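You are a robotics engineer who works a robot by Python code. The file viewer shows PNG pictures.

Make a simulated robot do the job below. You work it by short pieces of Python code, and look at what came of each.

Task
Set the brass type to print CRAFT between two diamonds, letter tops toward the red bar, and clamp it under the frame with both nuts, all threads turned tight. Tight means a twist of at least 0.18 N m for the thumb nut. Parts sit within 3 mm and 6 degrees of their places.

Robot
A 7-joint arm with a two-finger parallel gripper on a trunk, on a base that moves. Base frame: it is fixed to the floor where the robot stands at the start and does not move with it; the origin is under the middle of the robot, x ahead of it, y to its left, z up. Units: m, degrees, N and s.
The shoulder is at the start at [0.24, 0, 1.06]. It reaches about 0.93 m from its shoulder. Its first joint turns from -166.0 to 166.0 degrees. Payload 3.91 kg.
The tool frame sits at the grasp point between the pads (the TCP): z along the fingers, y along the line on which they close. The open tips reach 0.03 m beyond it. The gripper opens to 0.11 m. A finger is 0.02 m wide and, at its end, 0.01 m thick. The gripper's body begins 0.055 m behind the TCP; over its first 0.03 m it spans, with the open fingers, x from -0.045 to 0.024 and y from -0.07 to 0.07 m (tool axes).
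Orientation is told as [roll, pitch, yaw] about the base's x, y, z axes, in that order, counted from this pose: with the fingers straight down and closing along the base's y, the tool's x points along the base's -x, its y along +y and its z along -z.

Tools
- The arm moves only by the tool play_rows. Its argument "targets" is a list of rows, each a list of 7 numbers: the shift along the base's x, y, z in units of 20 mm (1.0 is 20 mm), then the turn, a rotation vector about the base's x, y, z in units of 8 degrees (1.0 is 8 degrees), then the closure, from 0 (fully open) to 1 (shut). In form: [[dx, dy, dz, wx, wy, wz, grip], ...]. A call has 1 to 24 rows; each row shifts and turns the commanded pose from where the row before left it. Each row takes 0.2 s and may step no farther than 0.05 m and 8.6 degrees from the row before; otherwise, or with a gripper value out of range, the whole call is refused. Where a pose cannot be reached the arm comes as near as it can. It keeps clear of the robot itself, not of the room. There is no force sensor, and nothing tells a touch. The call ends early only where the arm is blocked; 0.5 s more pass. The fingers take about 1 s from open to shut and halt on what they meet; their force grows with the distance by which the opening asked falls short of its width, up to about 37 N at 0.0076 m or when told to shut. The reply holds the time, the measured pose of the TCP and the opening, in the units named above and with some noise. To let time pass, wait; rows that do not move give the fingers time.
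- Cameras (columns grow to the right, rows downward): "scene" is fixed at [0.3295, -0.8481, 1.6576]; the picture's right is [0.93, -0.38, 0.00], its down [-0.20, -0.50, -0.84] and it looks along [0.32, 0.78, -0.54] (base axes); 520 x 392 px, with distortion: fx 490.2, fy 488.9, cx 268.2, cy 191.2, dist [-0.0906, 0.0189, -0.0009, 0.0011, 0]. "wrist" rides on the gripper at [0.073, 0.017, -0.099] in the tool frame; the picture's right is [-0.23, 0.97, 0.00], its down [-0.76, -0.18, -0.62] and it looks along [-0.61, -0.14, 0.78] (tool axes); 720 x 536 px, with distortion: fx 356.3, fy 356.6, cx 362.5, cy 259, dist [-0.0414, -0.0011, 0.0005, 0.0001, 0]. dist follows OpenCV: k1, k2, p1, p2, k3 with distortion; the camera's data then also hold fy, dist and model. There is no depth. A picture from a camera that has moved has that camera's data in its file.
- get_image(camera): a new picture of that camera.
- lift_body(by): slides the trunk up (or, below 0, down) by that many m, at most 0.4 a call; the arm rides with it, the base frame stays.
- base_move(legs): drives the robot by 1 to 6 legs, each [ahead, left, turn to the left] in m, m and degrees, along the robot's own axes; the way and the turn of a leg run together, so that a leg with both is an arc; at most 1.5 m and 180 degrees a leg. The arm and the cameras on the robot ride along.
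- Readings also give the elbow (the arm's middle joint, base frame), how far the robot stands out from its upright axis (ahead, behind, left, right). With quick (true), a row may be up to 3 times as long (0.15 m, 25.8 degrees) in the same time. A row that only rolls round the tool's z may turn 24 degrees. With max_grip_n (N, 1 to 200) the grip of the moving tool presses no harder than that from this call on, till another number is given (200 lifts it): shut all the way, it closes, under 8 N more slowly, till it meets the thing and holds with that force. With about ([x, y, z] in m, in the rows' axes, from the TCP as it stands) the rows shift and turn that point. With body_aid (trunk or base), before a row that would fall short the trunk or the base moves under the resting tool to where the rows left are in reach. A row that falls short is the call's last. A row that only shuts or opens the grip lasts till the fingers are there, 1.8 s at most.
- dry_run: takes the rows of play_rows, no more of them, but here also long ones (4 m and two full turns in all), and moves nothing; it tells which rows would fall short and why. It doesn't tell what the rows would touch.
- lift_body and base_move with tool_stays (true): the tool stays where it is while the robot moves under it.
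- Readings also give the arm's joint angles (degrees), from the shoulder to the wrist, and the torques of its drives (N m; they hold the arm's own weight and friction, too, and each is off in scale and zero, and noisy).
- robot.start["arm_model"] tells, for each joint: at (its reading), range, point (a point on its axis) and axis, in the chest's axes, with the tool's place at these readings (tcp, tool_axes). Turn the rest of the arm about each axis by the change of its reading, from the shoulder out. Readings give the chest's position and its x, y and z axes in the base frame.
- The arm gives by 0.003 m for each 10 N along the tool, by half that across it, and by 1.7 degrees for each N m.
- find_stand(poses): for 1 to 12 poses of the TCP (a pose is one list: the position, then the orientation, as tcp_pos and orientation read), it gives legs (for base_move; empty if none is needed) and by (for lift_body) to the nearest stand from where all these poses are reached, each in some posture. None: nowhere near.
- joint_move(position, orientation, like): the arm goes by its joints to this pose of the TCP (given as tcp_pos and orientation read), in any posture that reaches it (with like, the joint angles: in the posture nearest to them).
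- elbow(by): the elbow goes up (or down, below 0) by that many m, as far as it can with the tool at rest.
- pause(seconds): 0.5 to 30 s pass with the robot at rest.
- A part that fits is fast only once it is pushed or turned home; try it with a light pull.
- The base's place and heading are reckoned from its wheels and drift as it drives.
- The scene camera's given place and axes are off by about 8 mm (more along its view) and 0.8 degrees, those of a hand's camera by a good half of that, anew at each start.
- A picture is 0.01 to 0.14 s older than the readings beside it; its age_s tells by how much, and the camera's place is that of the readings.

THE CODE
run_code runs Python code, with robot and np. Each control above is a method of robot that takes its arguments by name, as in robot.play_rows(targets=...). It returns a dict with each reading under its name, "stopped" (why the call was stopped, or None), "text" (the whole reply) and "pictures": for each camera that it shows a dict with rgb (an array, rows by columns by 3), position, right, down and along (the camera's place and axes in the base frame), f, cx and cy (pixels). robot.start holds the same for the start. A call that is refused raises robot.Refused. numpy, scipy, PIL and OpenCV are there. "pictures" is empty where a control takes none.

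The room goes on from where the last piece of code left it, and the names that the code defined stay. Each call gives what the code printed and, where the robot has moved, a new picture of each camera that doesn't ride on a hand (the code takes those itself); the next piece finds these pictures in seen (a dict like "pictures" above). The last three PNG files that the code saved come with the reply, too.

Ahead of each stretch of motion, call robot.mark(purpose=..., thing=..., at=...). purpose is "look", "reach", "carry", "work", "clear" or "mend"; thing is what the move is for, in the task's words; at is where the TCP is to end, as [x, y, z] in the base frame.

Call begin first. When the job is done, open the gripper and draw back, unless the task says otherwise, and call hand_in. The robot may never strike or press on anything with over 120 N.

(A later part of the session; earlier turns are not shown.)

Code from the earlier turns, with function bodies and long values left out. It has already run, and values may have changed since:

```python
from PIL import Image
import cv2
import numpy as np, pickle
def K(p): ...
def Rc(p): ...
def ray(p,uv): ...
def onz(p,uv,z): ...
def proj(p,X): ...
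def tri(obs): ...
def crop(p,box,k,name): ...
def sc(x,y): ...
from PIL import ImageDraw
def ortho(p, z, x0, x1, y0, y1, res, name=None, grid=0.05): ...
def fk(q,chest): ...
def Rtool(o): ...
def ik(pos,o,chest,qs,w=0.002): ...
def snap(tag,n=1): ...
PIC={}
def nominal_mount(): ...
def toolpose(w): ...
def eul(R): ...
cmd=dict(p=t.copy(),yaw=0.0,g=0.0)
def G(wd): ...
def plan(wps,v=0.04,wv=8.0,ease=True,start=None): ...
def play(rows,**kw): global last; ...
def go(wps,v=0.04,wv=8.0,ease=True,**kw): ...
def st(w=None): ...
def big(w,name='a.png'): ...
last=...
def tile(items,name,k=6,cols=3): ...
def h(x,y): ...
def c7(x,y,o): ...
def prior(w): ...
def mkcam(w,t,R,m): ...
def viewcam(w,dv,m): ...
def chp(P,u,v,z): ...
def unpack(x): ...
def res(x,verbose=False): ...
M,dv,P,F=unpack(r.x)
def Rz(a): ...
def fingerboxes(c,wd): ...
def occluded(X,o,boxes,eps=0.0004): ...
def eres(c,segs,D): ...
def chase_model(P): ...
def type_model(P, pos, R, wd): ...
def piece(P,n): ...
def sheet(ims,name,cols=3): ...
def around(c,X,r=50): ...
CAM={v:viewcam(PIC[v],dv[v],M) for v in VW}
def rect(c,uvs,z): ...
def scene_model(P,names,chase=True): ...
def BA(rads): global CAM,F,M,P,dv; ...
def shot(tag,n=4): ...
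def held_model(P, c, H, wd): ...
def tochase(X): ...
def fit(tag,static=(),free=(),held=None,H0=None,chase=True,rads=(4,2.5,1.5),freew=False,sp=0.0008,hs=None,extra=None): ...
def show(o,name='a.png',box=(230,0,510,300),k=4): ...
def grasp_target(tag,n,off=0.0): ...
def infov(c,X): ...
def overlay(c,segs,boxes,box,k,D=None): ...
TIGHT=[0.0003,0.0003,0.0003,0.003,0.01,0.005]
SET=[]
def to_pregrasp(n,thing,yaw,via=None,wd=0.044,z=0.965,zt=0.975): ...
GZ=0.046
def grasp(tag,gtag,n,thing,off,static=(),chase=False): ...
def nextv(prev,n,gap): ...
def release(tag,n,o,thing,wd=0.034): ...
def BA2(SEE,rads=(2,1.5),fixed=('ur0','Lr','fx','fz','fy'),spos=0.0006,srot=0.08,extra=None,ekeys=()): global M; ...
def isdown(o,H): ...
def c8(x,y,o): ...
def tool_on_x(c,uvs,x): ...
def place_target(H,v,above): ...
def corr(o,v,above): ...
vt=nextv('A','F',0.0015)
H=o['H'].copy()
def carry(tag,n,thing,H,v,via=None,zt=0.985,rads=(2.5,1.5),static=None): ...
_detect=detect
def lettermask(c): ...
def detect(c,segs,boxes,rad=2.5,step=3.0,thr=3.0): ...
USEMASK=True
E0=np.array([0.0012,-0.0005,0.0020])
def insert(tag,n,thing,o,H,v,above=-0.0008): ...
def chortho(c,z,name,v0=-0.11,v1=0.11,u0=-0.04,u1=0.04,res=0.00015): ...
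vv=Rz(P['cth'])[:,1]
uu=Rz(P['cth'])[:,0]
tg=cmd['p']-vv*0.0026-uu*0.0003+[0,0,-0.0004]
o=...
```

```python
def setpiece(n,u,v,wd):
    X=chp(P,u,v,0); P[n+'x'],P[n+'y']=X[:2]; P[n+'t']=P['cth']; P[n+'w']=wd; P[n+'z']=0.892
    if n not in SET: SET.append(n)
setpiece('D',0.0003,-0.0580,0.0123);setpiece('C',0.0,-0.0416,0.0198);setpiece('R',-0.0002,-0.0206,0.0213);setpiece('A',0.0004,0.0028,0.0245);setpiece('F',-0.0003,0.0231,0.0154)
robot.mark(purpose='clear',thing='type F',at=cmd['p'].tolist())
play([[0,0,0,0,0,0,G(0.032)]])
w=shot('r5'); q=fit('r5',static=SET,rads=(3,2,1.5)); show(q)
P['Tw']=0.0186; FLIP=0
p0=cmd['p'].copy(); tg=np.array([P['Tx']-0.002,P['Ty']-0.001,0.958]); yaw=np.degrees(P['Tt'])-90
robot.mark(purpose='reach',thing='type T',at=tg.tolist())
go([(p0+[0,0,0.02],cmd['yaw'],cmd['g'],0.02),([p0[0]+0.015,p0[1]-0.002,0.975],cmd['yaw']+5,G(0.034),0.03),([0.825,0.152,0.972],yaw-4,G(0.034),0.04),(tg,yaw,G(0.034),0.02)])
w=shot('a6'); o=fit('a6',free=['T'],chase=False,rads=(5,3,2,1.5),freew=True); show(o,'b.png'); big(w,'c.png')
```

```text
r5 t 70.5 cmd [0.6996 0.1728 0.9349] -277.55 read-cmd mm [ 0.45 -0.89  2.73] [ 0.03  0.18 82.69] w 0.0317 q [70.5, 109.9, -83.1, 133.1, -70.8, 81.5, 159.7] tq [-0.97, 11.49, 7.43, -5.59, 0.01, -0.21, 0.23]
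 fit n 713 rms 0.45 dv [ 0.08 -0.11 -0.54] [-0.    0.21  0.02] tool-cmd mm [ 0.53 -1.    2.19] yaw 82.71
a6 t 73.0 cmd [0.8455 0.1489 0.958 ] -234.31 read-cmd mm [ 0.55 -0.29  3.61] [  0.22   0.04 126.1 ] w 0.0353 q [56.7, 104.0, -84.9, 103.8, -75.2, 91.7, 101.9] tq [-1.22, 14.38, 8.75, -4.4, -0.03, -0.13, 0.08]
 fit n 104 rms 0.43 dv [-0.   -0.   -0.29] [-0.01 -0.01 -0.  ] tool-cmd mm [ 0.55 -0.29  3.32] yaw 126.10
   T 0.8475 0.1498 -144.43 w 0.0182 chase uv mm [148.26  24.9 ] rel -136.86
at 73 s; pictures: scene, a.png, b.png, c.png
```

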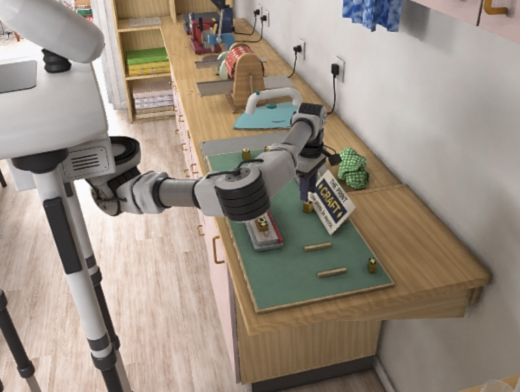

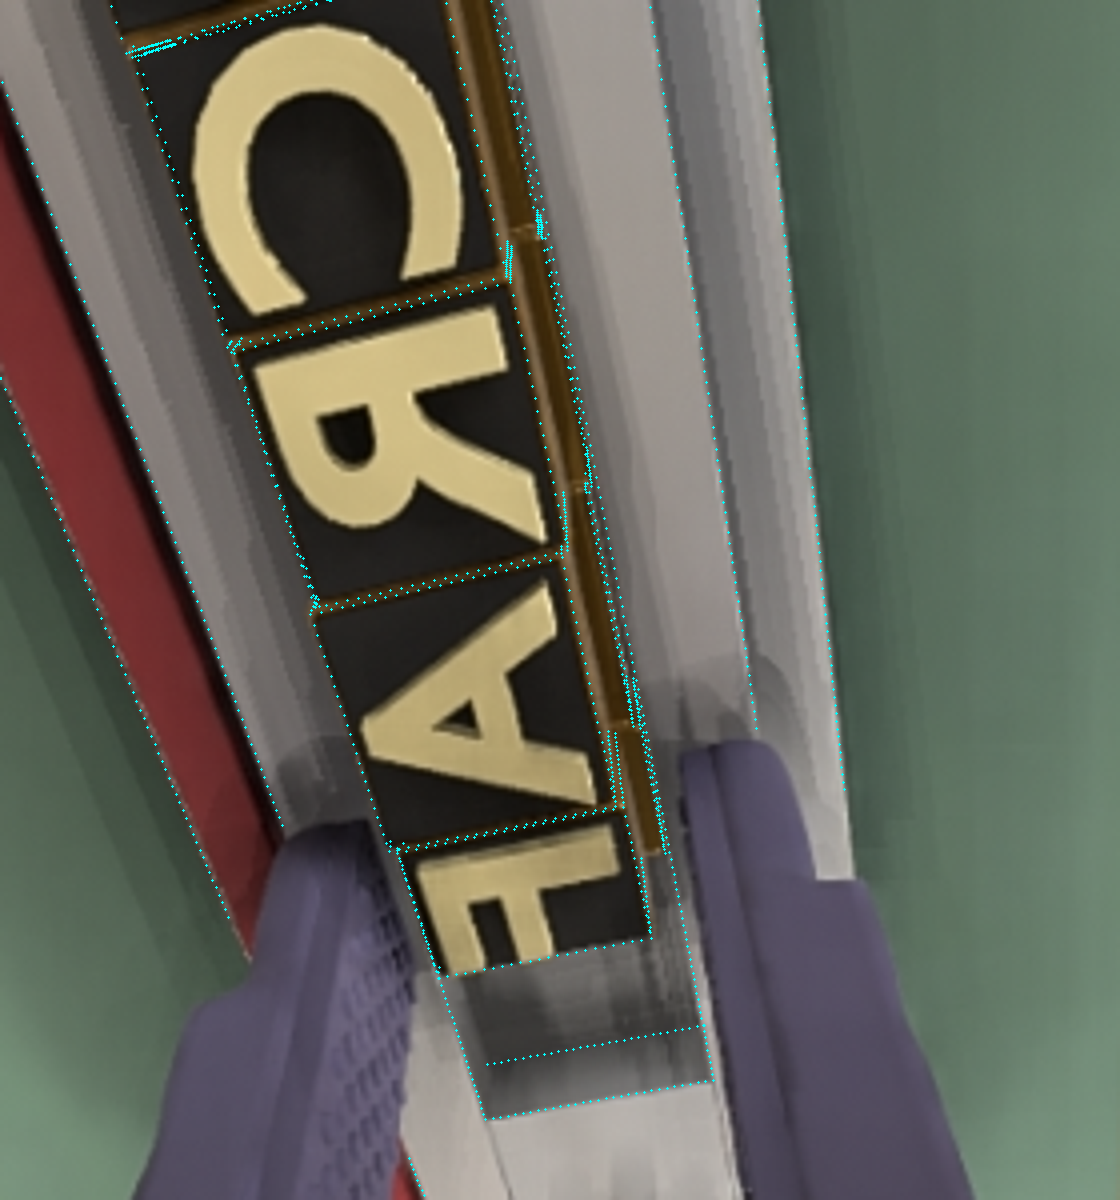

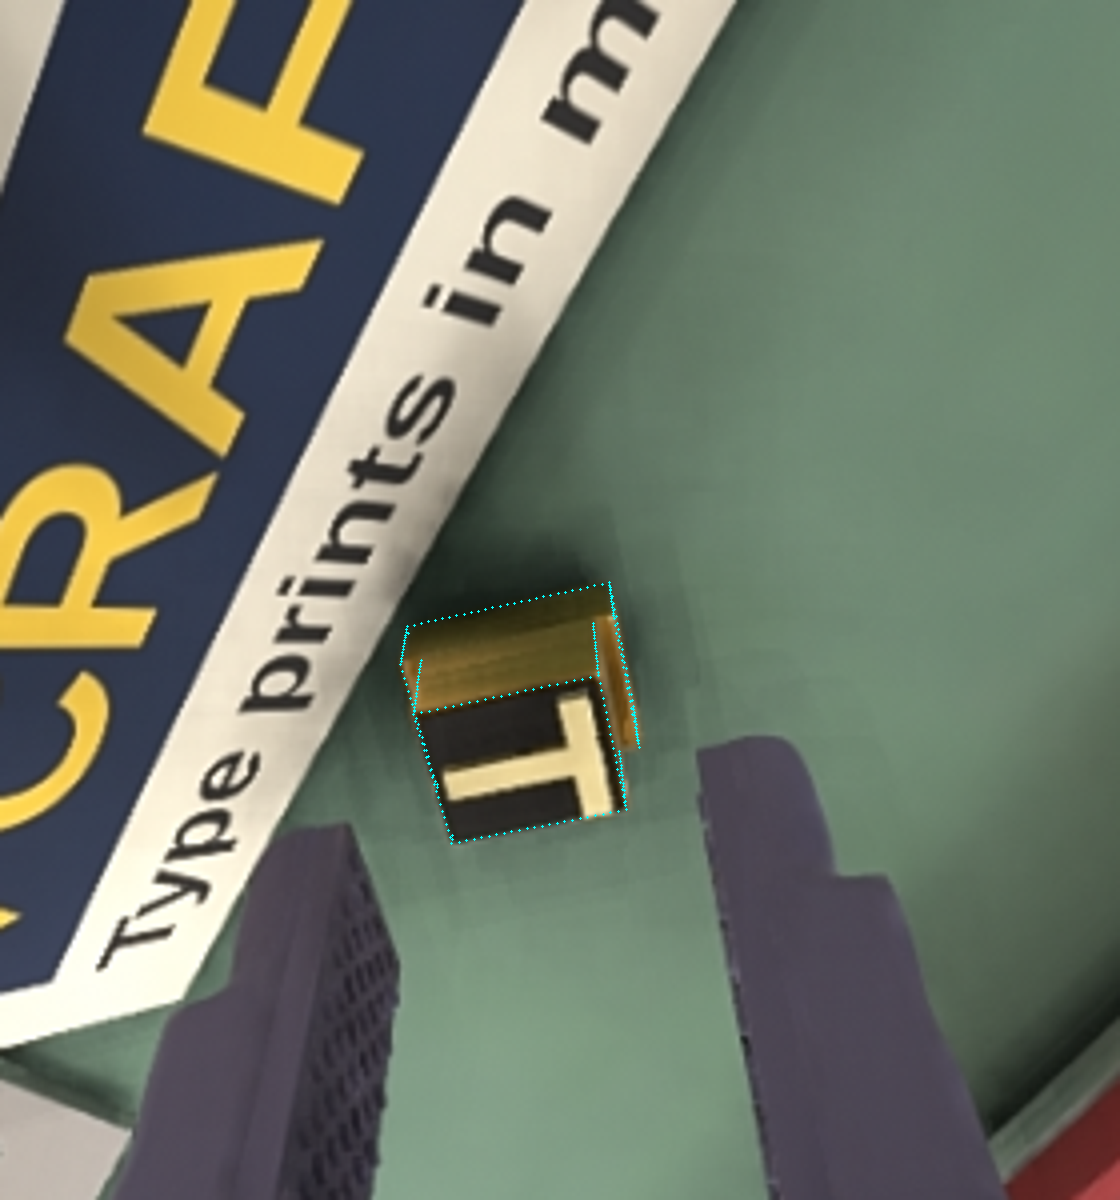

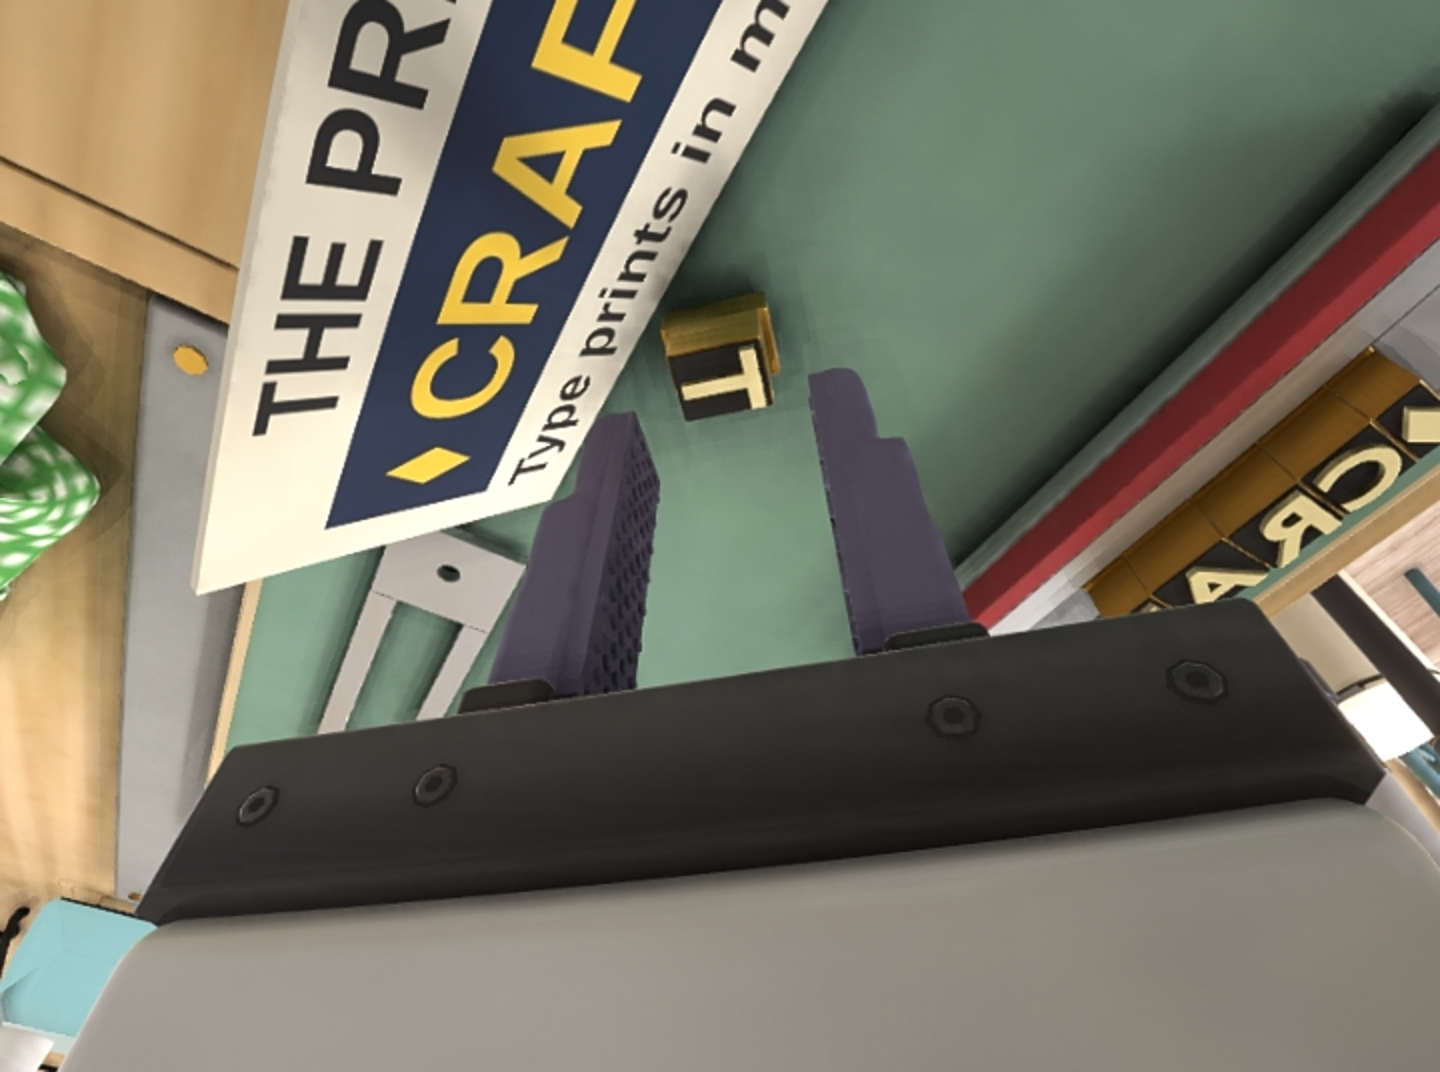

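```python
def grasp(tag,gtag,n,thing,off,wd=0.034,err=(0.0008,-0.0001,0.0018),flip=0):
    c=CAM[tag]; yaw=np.degrees(P[n+'t'])-90+flip; yaw+=360*np.round((cmd['yaw']-yaw)/360)
    xt=-Rz(np.radians(yaw))[:,0]; e0=np.array(err)
    err=0.5*(c['t']-PIC[tag]['cmd']['p'])+0.5*e0; err[2]=e0[2]
    tg=np.array([P[n+'x'],P[n+'y'],P['zm']+GZ])+off*xt-err
    robot.mark(purpose='reach',thing=thing,at=tg.tolist())
    rows,_=plan([(tg+[0,0,0.022],yaw,G(wd),0.008),(tg,yaw,G(wd),0.011)])
    play(rows+[[0,0,0,0,0,0,1.0]],max_grip_n=15)
    w=shot(gtag)
    return fit(gtag,held=n,H0=[-off,0,w['pr'][0][2]-P['zm'],0,0,0],chase=False,rads=(4,2.5,1.5),hs=[0.003,0.0005,0.0005,0.002,0.0015,0.005])
P['Tw']=0.0184
o=grasp('a6','g6','T','type T',0.0016,wd=0.030); H=o['H'].copy(); show(o,'b.png',(310,150,410,270),8)
E0=np.array([0.0012,-0.0003,0.0020])
if 0.020<last['gripper_width']<0.024 and abs(H[4])<0.015:
    vt=nextv('F','T',0.0015); print(vt)
    o=carry('h6','T','type T',H,vt); show(o)
```

```text
g6 t 75.3 cmd [0.8478 0.1487 0.9237] -234.43 read-cmd mm [ 0.62 -0.58  3.2 ] [  0.06  -0.15 125.92] w 0.0225 q [56.6, 101.6, -88.1, 104.7, -78.1, 88.9, 102.3] tq [-0.75, 14.38, 8.93, -3.52, -0.06, -0.26, 0.13]
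 fit n 57 rms 0.28 dv [0. 0. 0.] [-0. -0. -0.] tool-cmd mm [ 0.62 -0.58  3.2 ] yaw 125.92
  held H [-2.57 -0.32 47.33] [-0.02 -0.01  0.01] foot [0.847  0.1504 0.8796] chase uv mm [147.68  25.48] above floor -12.76 rel th -136.52 lean [ 0.16 -0.06]
0.041499999999999995
h6 t 80.4 cmd [0.7022 0.1886 0.9522] -97.56 read-cmd mm [-0.12  0.73  3.41] [ -0.1    0.16 -97.29] w 0.0225 q [64.8, 96.3, -74.6, 131.9, -74.8, 97.0, -13.8] tq [-0.08, 12.28, 7.83, -4.1, -0.07, -0.42, 0.2]
 fit n 310 rms 0.27 dv [-0.18  0.33 -0.4 ] [ 0.   -0.   -0.03] tool-cmd mm [-0.3   1.06  3.01] yaw -97.32
 fit n 410 rms 0.28 dv [-0.21  0.37 -0.21] [-0.02 -0.04 -0.03] tool-cmd mm [-0.33  1.1   3.2 ] yaw -97.32
  held H [-2.46 -0.19 47.33] [-0.07  0.02 -0.02] foot [0.7014 0.1874 0.9081] chase uv mm [-1.59 42.93] above floor 15.70 rel th 0.27 lean [-0.01 -0.16]
at 80 s; pictures: scene, b.png, a.png
```

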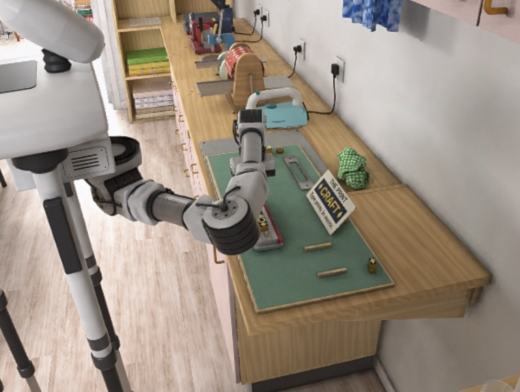

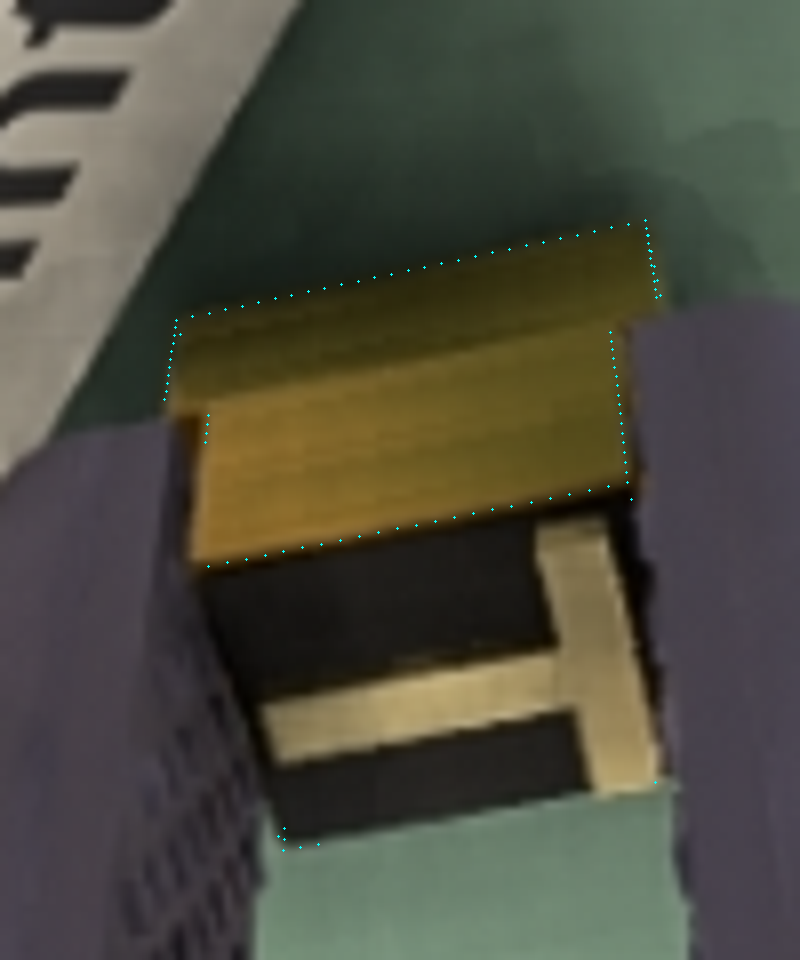

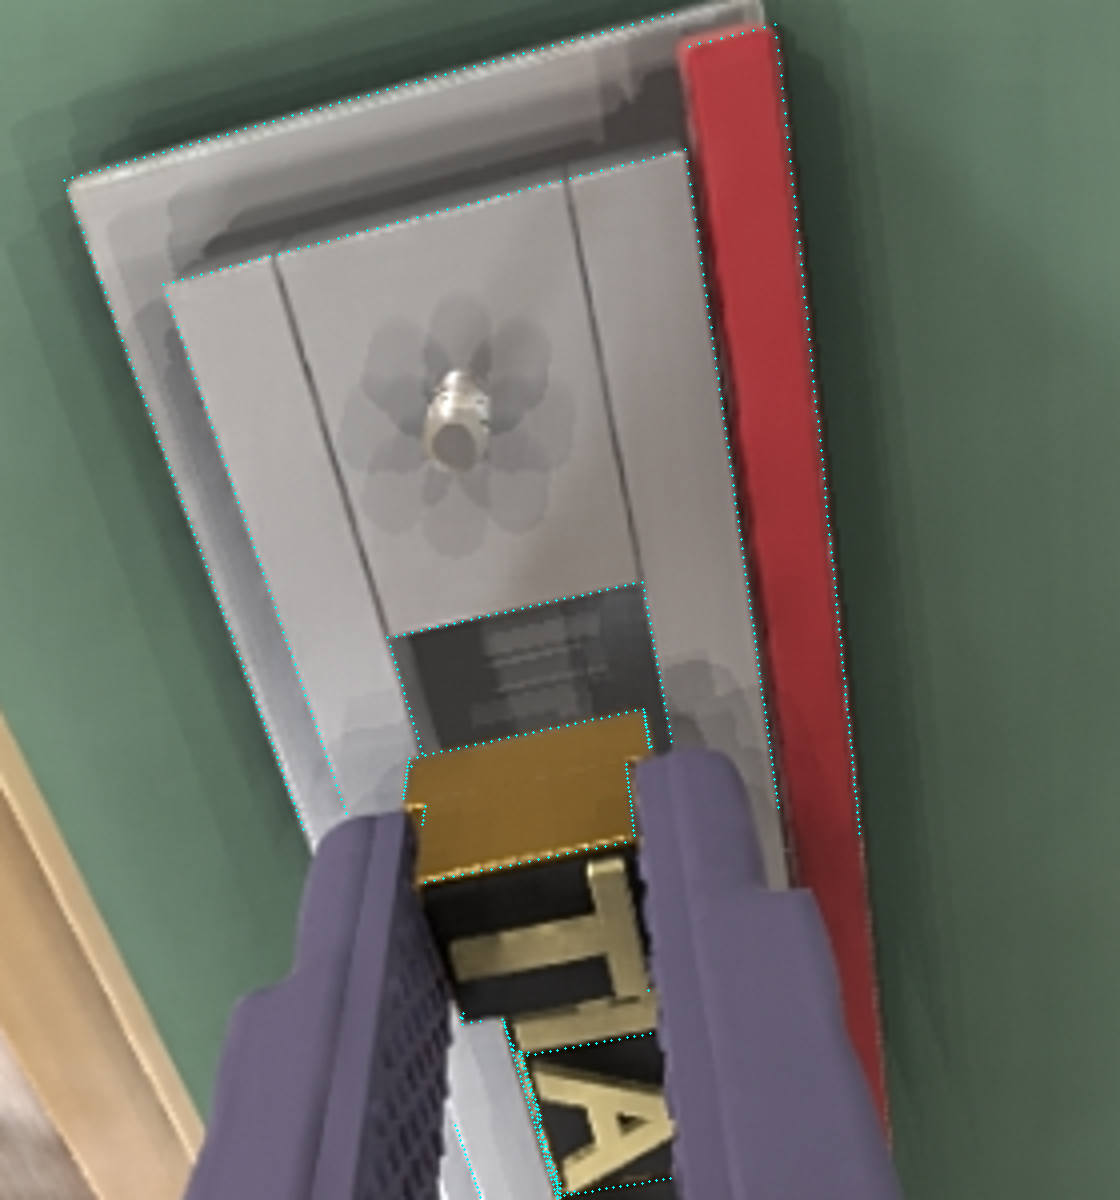

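```python
def refit(tag,n,H,static=None):
    w=shot(tag); fit(tag,rads=(6,4),extra=lambda Pp:([],sum([piece(Pp,k)[1] for k in SET],[])+type_model(Pp,*held_model(Pp,CAM[tag],H,0),Pp[n+'w'])[1]))
    return fit(tag,static=SET if static is None else static,held=n,H0=H,rads=(2.5,1.5),hs=TIGHT)
o=refit('h6b','T',H)
```

```text
h6b t 80.4 cmd [0.7022 0.1886 0.9522] -97.56 read-cmd mm [-0.12  0.73  3.41] [ -0.1    0.16 -97.29] w 0.0225 q [64.8, 96.3, -74.6, 131.9, -74.8, 97.0, -13.8] tq [-0.08, 12.28, 7.83, -4.1, -0.07, -0.42, 0.2]
 fit n 310 rms 0.27 dv [-0.18  0.33 -0.4 ] [ 0.   -0.   -0.03] tool-cmd mm [-0.3   1.06  3.01] yaw -97.32
 fit n 411 rms 0.28 dv [-0.21  0.39 -0.09] [-0.03 -0.04 -0.02] tool-cmd mm [-0.33  1.12  3.32] yaw -97.31
  held H [-2.46 -0.18 47.33] [-0.06  0.01 -0.02] foot [0.7014 0.1874 0.9082] chase uv mm [-1.58 42.94] above floor 15.82 rel th 0.28 lean [-0.01 -0.15]
at 80 s; pictures: none, as the robot has not moved
```

```python
d,dy=corr(o,vt,0.0127); err=o['c']['t']-o['c']['cmd']['p']; d+=0.5*(err-E0); print(d)
tg=cmd['p']+d
robot.mark(purpose='carry',thing='type T',at=tg.tolist())
go([(tg,cmd['yaw'],1,0.002)])
o=refit('h6c','T',H); show(o)
```

```text
[ 0.0006 -0.0009 -0.0025]
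h6c t 81.2 cmd [0.7028 0.1876 0.9498] -97.56 read-cmd mm [-0.35  0.51  3.43] [  0.09   0.05 -97.27] w 0.0225 q [65.0, 96.2, -74.9, 132.1, -75.3, 96.8, -13.9] tq [0.21, 12.12, 7.67, -3.94, -0.15, -0.44, 0.14]
 fit n 304 rms 0.26 dv [-0.13  0.18 -0.48] [ 0.   -0.01 -0.06] tool-cmd mm [-0.48  0.69  2.95] yaw -97.33
 fit n 407 rms 0.27 dv [-0.19  0.17 -0.53] [ 0.02 -0.05 -0.08] tool-cmd mm [-0.54  0.68  2.9 ] yaw -97.35
  held H [-2.47 -0.18 47.36] [-0.03  0.02 -0.04] foot [0.7019 0.1859 0.9053] chase uv mm [-0.86 41.57] above floor 12.90 rel th 0.26 lean [-0.17 -0.1 ]
at 81 s; pictures: scene, a.png
```

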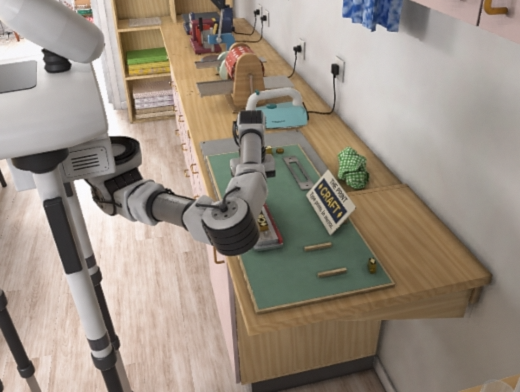

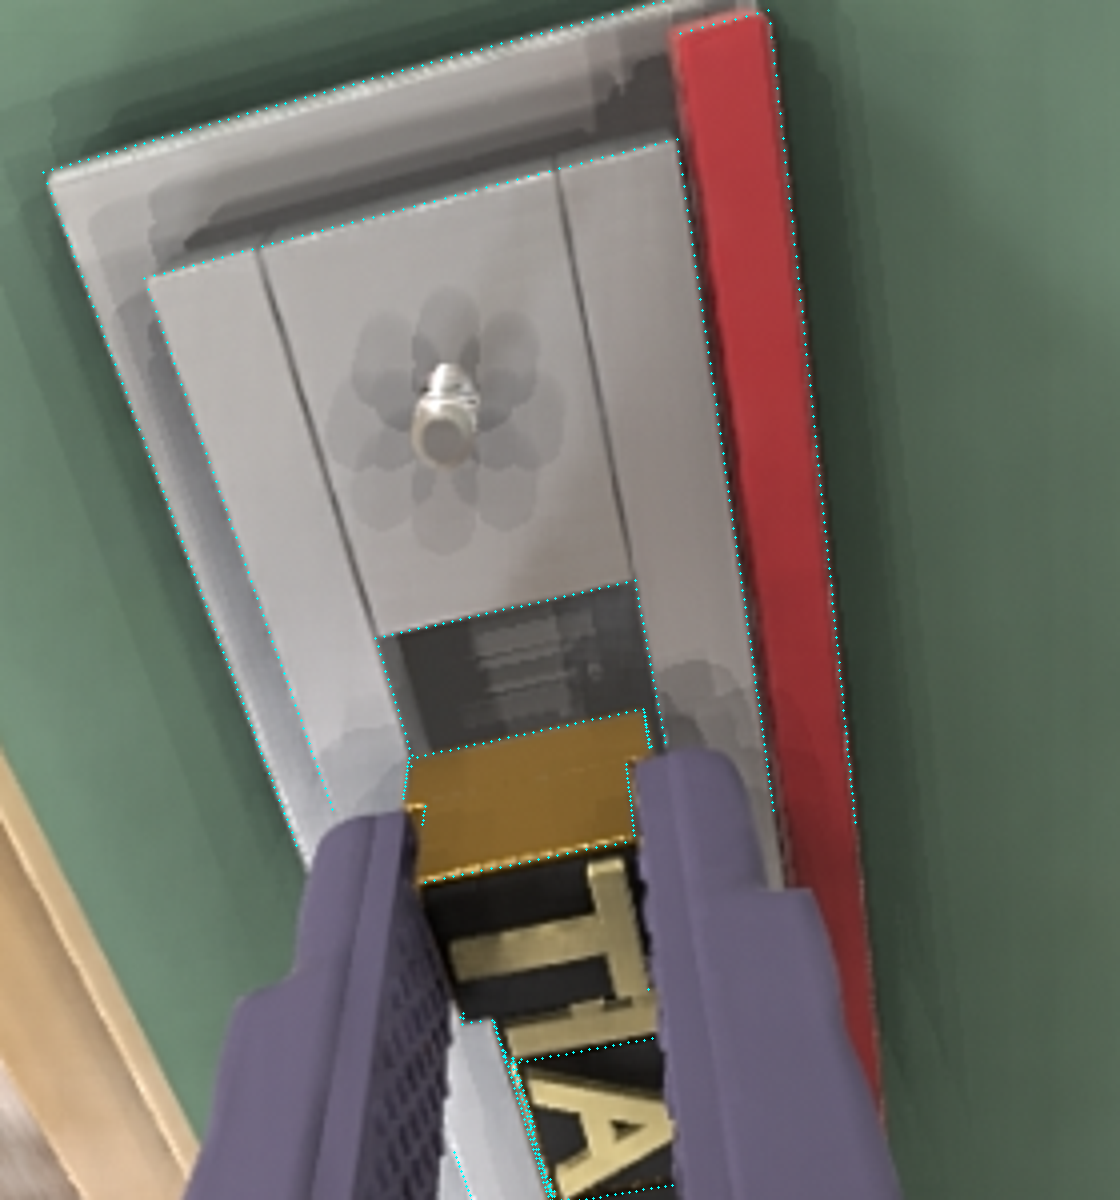

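```python
p0=cmd['p'].copy(); a=p0+uu*0.0007+[0,0,-0.0008]; b=a+[0,0,-0.0118]; tg=b-vv*0.0020+[0,0,-0.0008]
robot.mark(purpose='carry',thing='type T',at=tg.tolist())
go([(a,cmd['yaw'],1,0.0008),(b,cmd['yaw'],1,0.004),(tg,cmd['yaw'],1,0.0011)],ease=False)
o=refit('p6','T',H,static=[]); show(o)
sheet([chortho(CAM[v],0.892+0.028,None,-0.07,0.07,-0.016,0.016,0.0001) for v in('p6',)]+[chortho(CAM['p6'],P['zb'],None,-0.07,0.07,-0.016,0.016,0.0001)],'b.png',1)
```

```text
p6 t 83.0 cmd [0.7032 0.1856 0.9364] -97.56 read-cmd mm [0.51 1.87 3.03] [  0.13   0.24 -97.32] w 0.0225 q [65.3, 95.2, -76.9, 132.6, -77.3, 95.8, -14.1] tq [0.79, 12.23, 7.27, -5.05, -0.44, 0.74, 0.13]
 fit n 296 rms 0.29 dv [-0.25  0.08 -0.58] [-0.   -0.   -0.05] tool-cmd mm [0.26 1.95 2.45] yaw -97.37
 fit n 374 rms 0.27 dv [-0.19  0.09 -0.59] [ 0.   -0.    0.03] tool-cmd mm [0.32 1.97 2.44] yaw -97.29
  held H [-2.5  -0.24 47.32] [ 0.02 -0.05 -0.08] foot [0.7031 0.1853 0.8915] chase uv mm [ 0.44 41.06] above floor -0.92 rel th 0.36 lean [-0.11 -0.19]
at 83 s; pictures: scene, a.png, b.png
```

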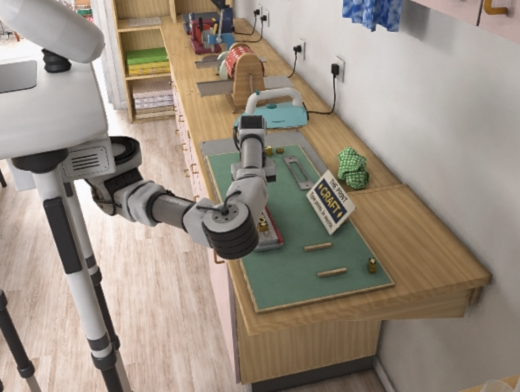

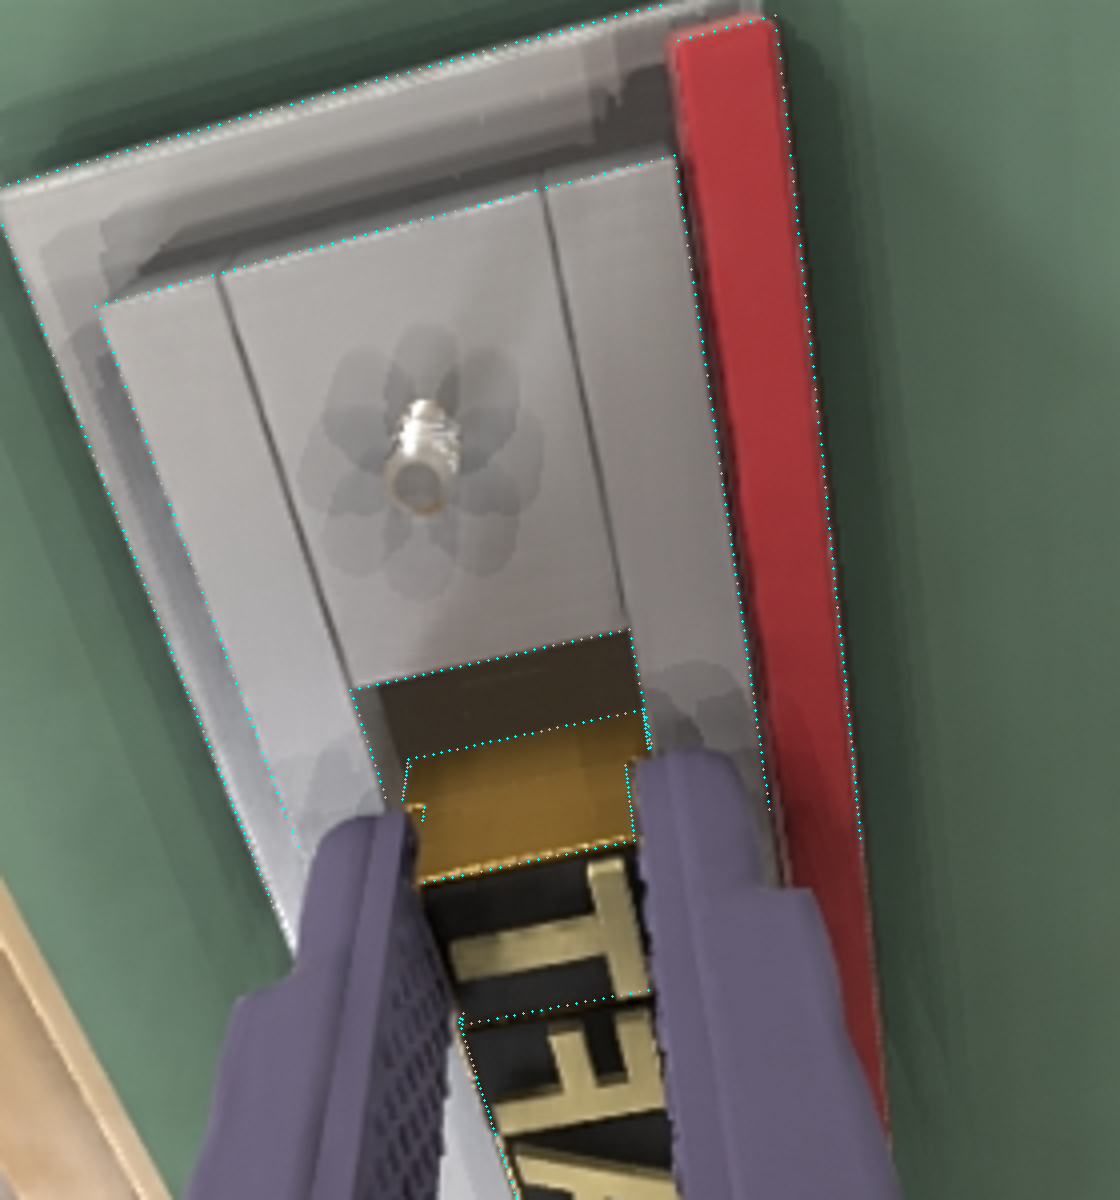

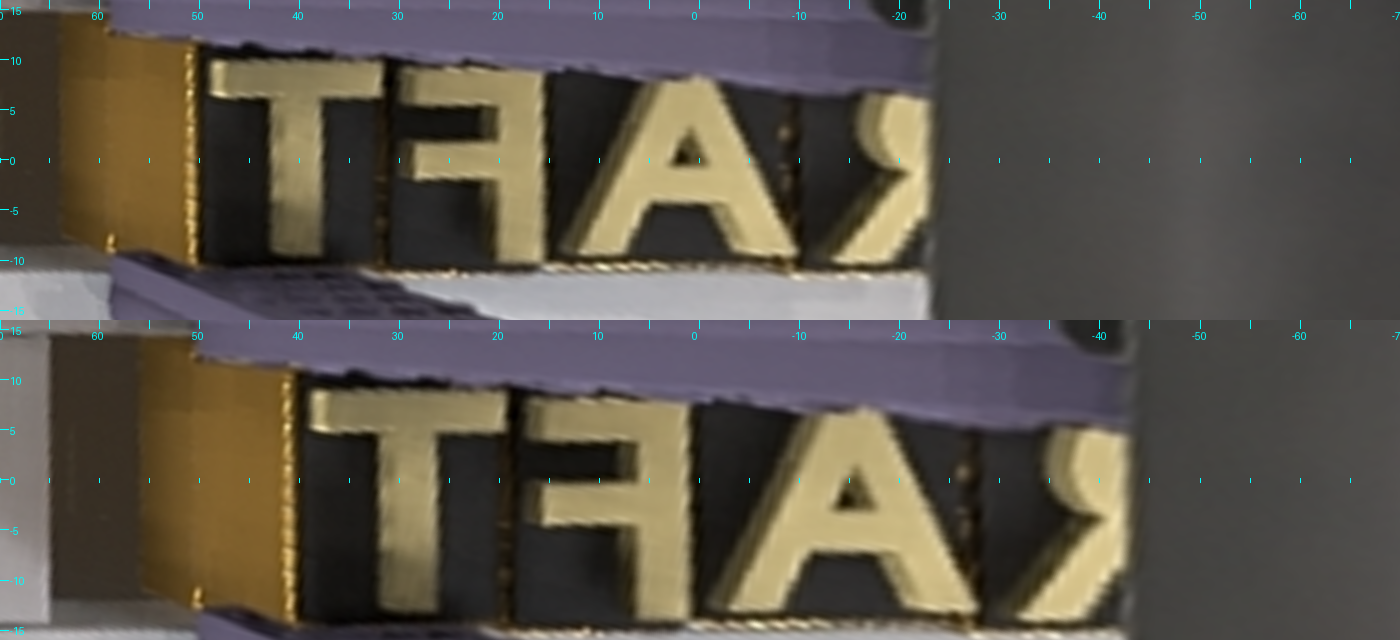

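```python
robot.mark(purpose='clear',thing='type T',at=(cmd['p']+vv*0.0008).tolist())
play([[*(vv*0.0008/0.02),0,0,0,1.0],[0,0,0,0,0,0,G(0.032)]])
setpiece('T',0.0004,0.0408,0.0186)
w=shot('r6'); q=fit('r6',static=[k for k in SET if k!='T'],free=['T'],rads=(3,2,1.5)); show(q); P['Tt']=P['cth']
P['Gw']=0.0122
to_pregrasp('G','second diamond',-194.4,via=[([0.80,0.03,0.985],-150,G(0.044),0.04)],wd=0.042,z=0.96)
w=shot('a7'); o=fit('a7',free=['G'],chase=False,rads=(6,4,2.5,1.5),freew=True); show(o,'b.png')
```

```text
r6 t 83.9 cmd [0.7034 0.1864 0.9364] -97.56 read-cmd mm [-0.08  0.51  2.89] [  0.01   0.24 -97.41] w 0.0315 q [65.4, 95.1, -76.9, 132.6, -77.3, 95.8, -14.1] tq [-0.46, 12.17, 6.86, -3.87, -0.07, -0.37, 0.28]
 fit n 629 rms 0.46 dv [-0.07 -0.06 -0.3 ] [-0.05 -0.39  0.15] tool-cmd mm [-0.15  0.45  2.59] yaw -97.26
   T 0.7031 0.1853 -8.61 w 0.0186 chase uv mm [ 0.37 41.12] rel -1.04
a7 t 87.3 cmd [ 0.8778 -0.1338  0.96  ] -194.4 read-cmd mm [-0.61 -1.78  2.96] [ -0.21  -0.21 165.95] w 0.0426 q [69.1, 100.1, -86.3, 74.6, -80.9, 96.3, 20.4] tq [-0.17, 17.22, 8.3, -2.07, -0.11, -0.5, 0.11]
 fit n 85 rms 0.43 dv [-0.    0.   -0.29] [ 0.01  0.01 -0.  ] tool-cmd mm [-0.61 -1.78  2.67] yaw 165.95
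   G 0.8775 -0.1325 74.58 w 0.0123 chase uv mm [ 215.11 -250.98] rel 82.15
at 87 s; pictures: scene, a.png, b.png
```

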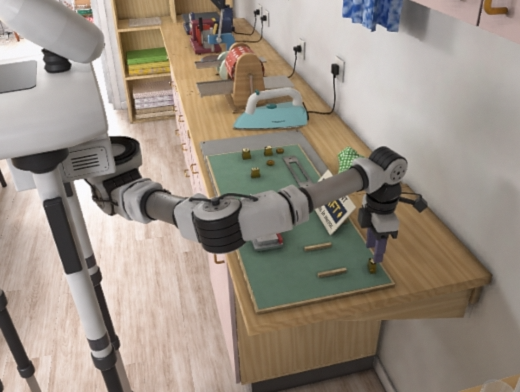

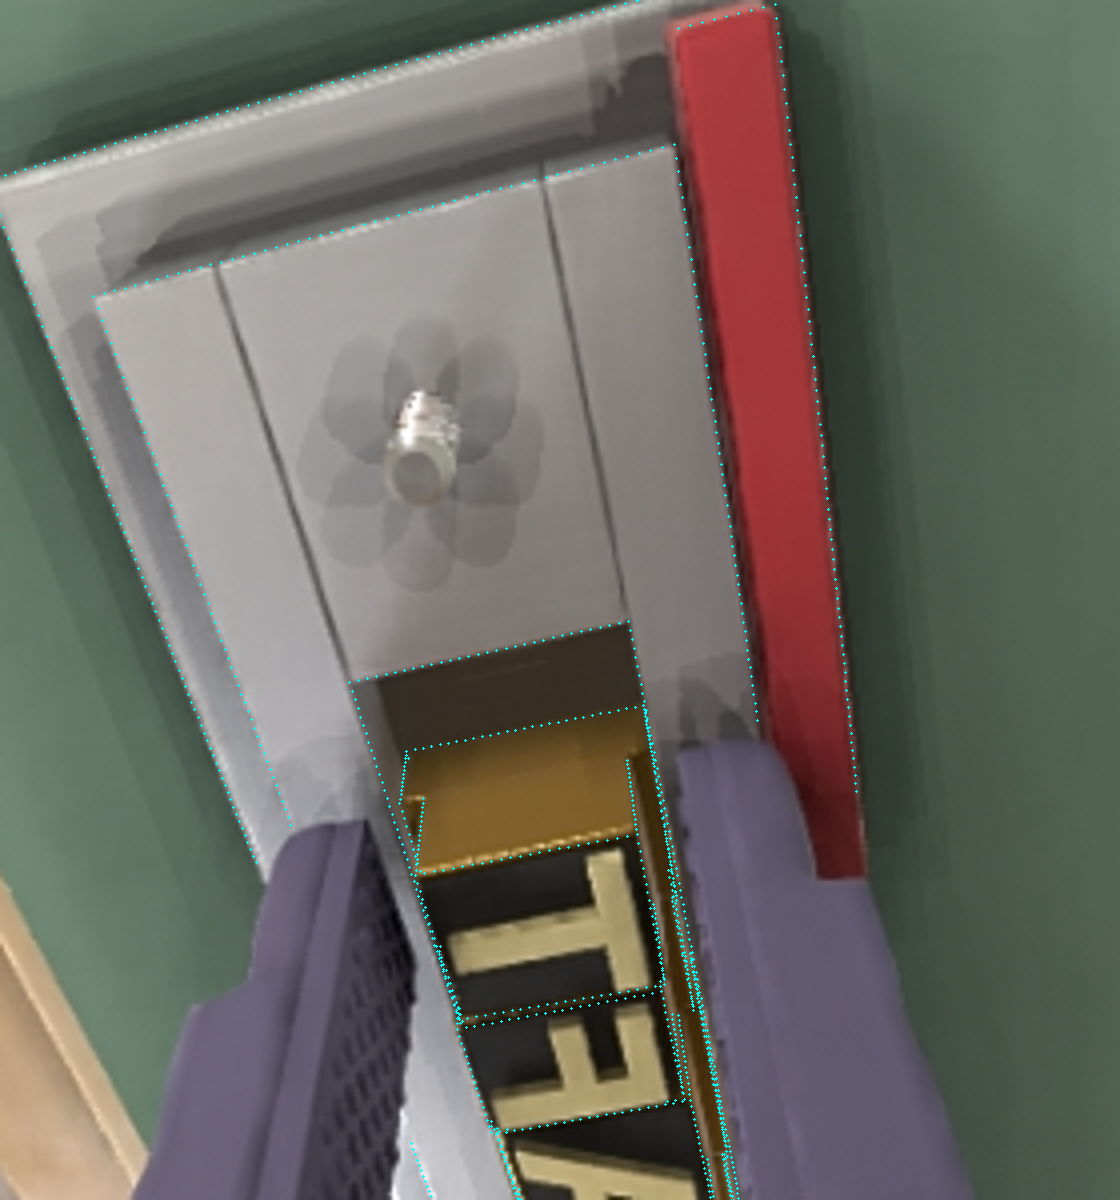

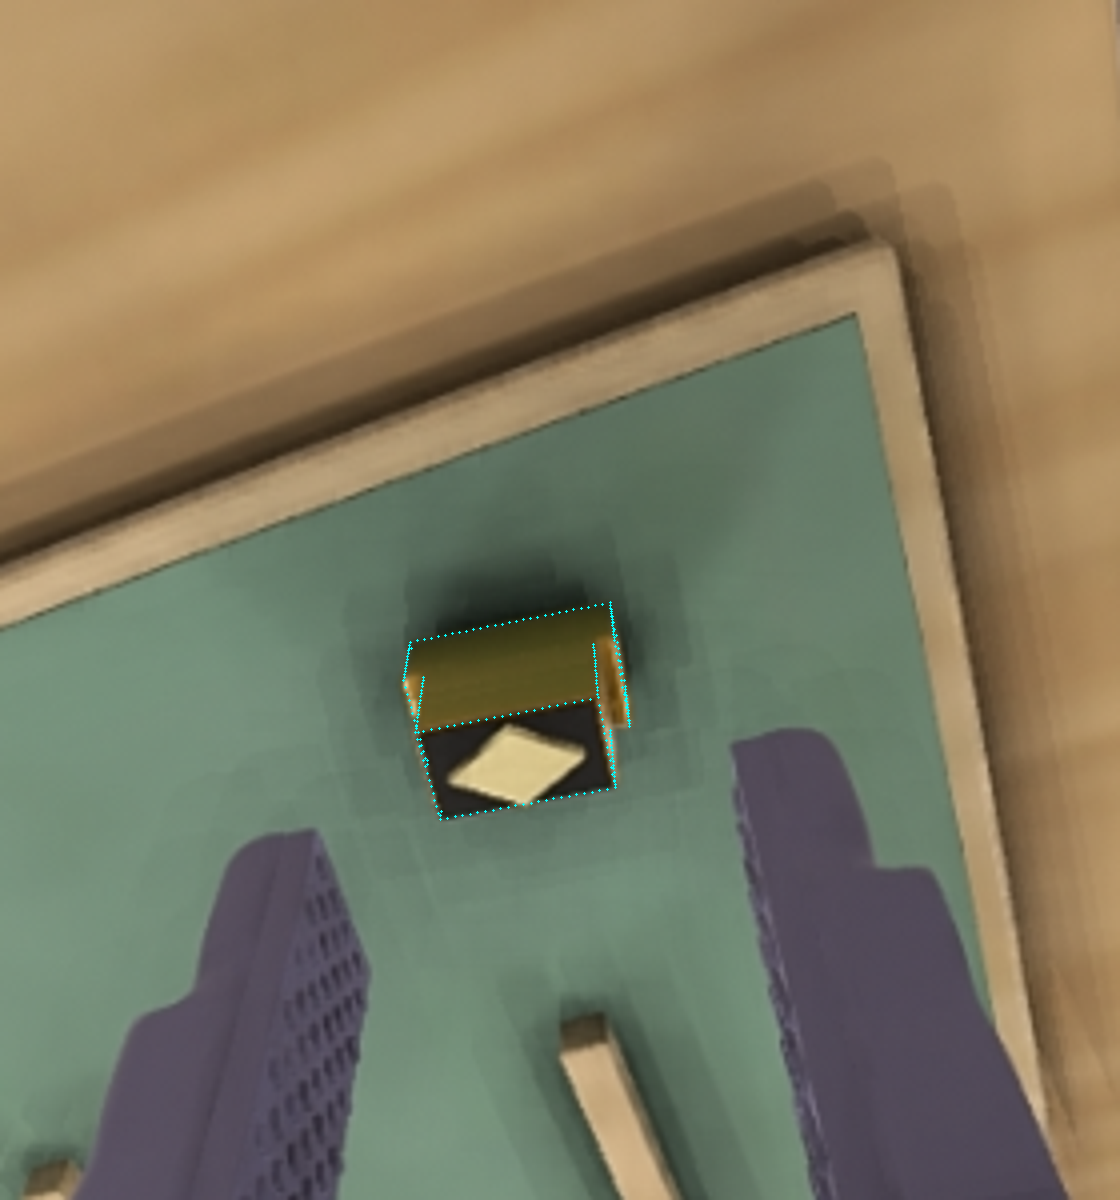

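```python
o=grasp('a7','g7','G','second diamond',0.0045,wd=0.034,err=(0.0005,-0.0003,0.0022),flip=180); H=o['H'].copy(); show(o,'b.png',(310,150,410,270),8)
E0=np.array([0.0004,0.0004,0.0026])
if 0.020<last['gripper_width']<0.024 and abs(H[4])<0.015 and H[0]<-0.003:
    vt=0.0578
    o=carry('h7','G','second diamond',H,vt+0.0003,via=[([0.79,0.02,0.99],-150,1,0.04)]); show(o)
```

```text
g7 t 90.0 cmd [ 0.8819 -0.1327  0.9233] -195.42 read-cmd mm [ 1.07 -0.18  3.04] [ -0.12  -0.22 164.95] w 0.0224 q [68.6, 97.5, -88.6, 75.3, -82.9, 93.4, 22.1] tq [0.19, 17.66, 8.53, -2.93, -0.08, -0.3, 0.07]
 fit n 45 rms 0.25 dv [0. 0. 0.] [-0.  0. -0.] tool-cmd mm [ 1.07 -0.18  3.04] yaw 164.95
  held H [-5.4  -0.26 46.66] [0.01 0.02 0.  ] foot [ 0.8776 -0.1311  0.8798] chase uv mm [ 215.09 -249.52] above floor -12.63 rel th -97.48 lean [ 0.19 -0.15]
h7 t 94.0 cmd [0.7055 0.2071 0.9509] -97.57 read-cmd mm [ 0.27 -0.2   1.56] [ -0.28  -0.12 -97.46] w 0.0224 q [61.5, 96.8, -75.9, 131.2, -75.3, 96.2, -11.2] tq [-0.85, 11.46, 7.24, -3.66, -0.08, -0.42, 0.21]
 fit n 283 rms 0.25 dv [-0.07  0.52  0.64] [ 0.03 -0.01 -0.02] tool-cmd mm [0.21 0.32 2.2 ] yaw -97.48
 fit n 370 rms 0.32 dv [-0.16  0.59  0.79] [ 0.01 -0.06 -0.08] tool-cmd mm [0.11 0.39 2.35] yaw -97.54
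  held H [-5.38 -0.26 46.68] [-0.   -0.07  0.04] foot [0.7045 0.2021 0.9066] chase uv mm [-0.46 57.96] above floor 14.24 rel th -0.01 lean [0.22 0.17]
at 94 s; pictures: scene, b.png, a.png
```

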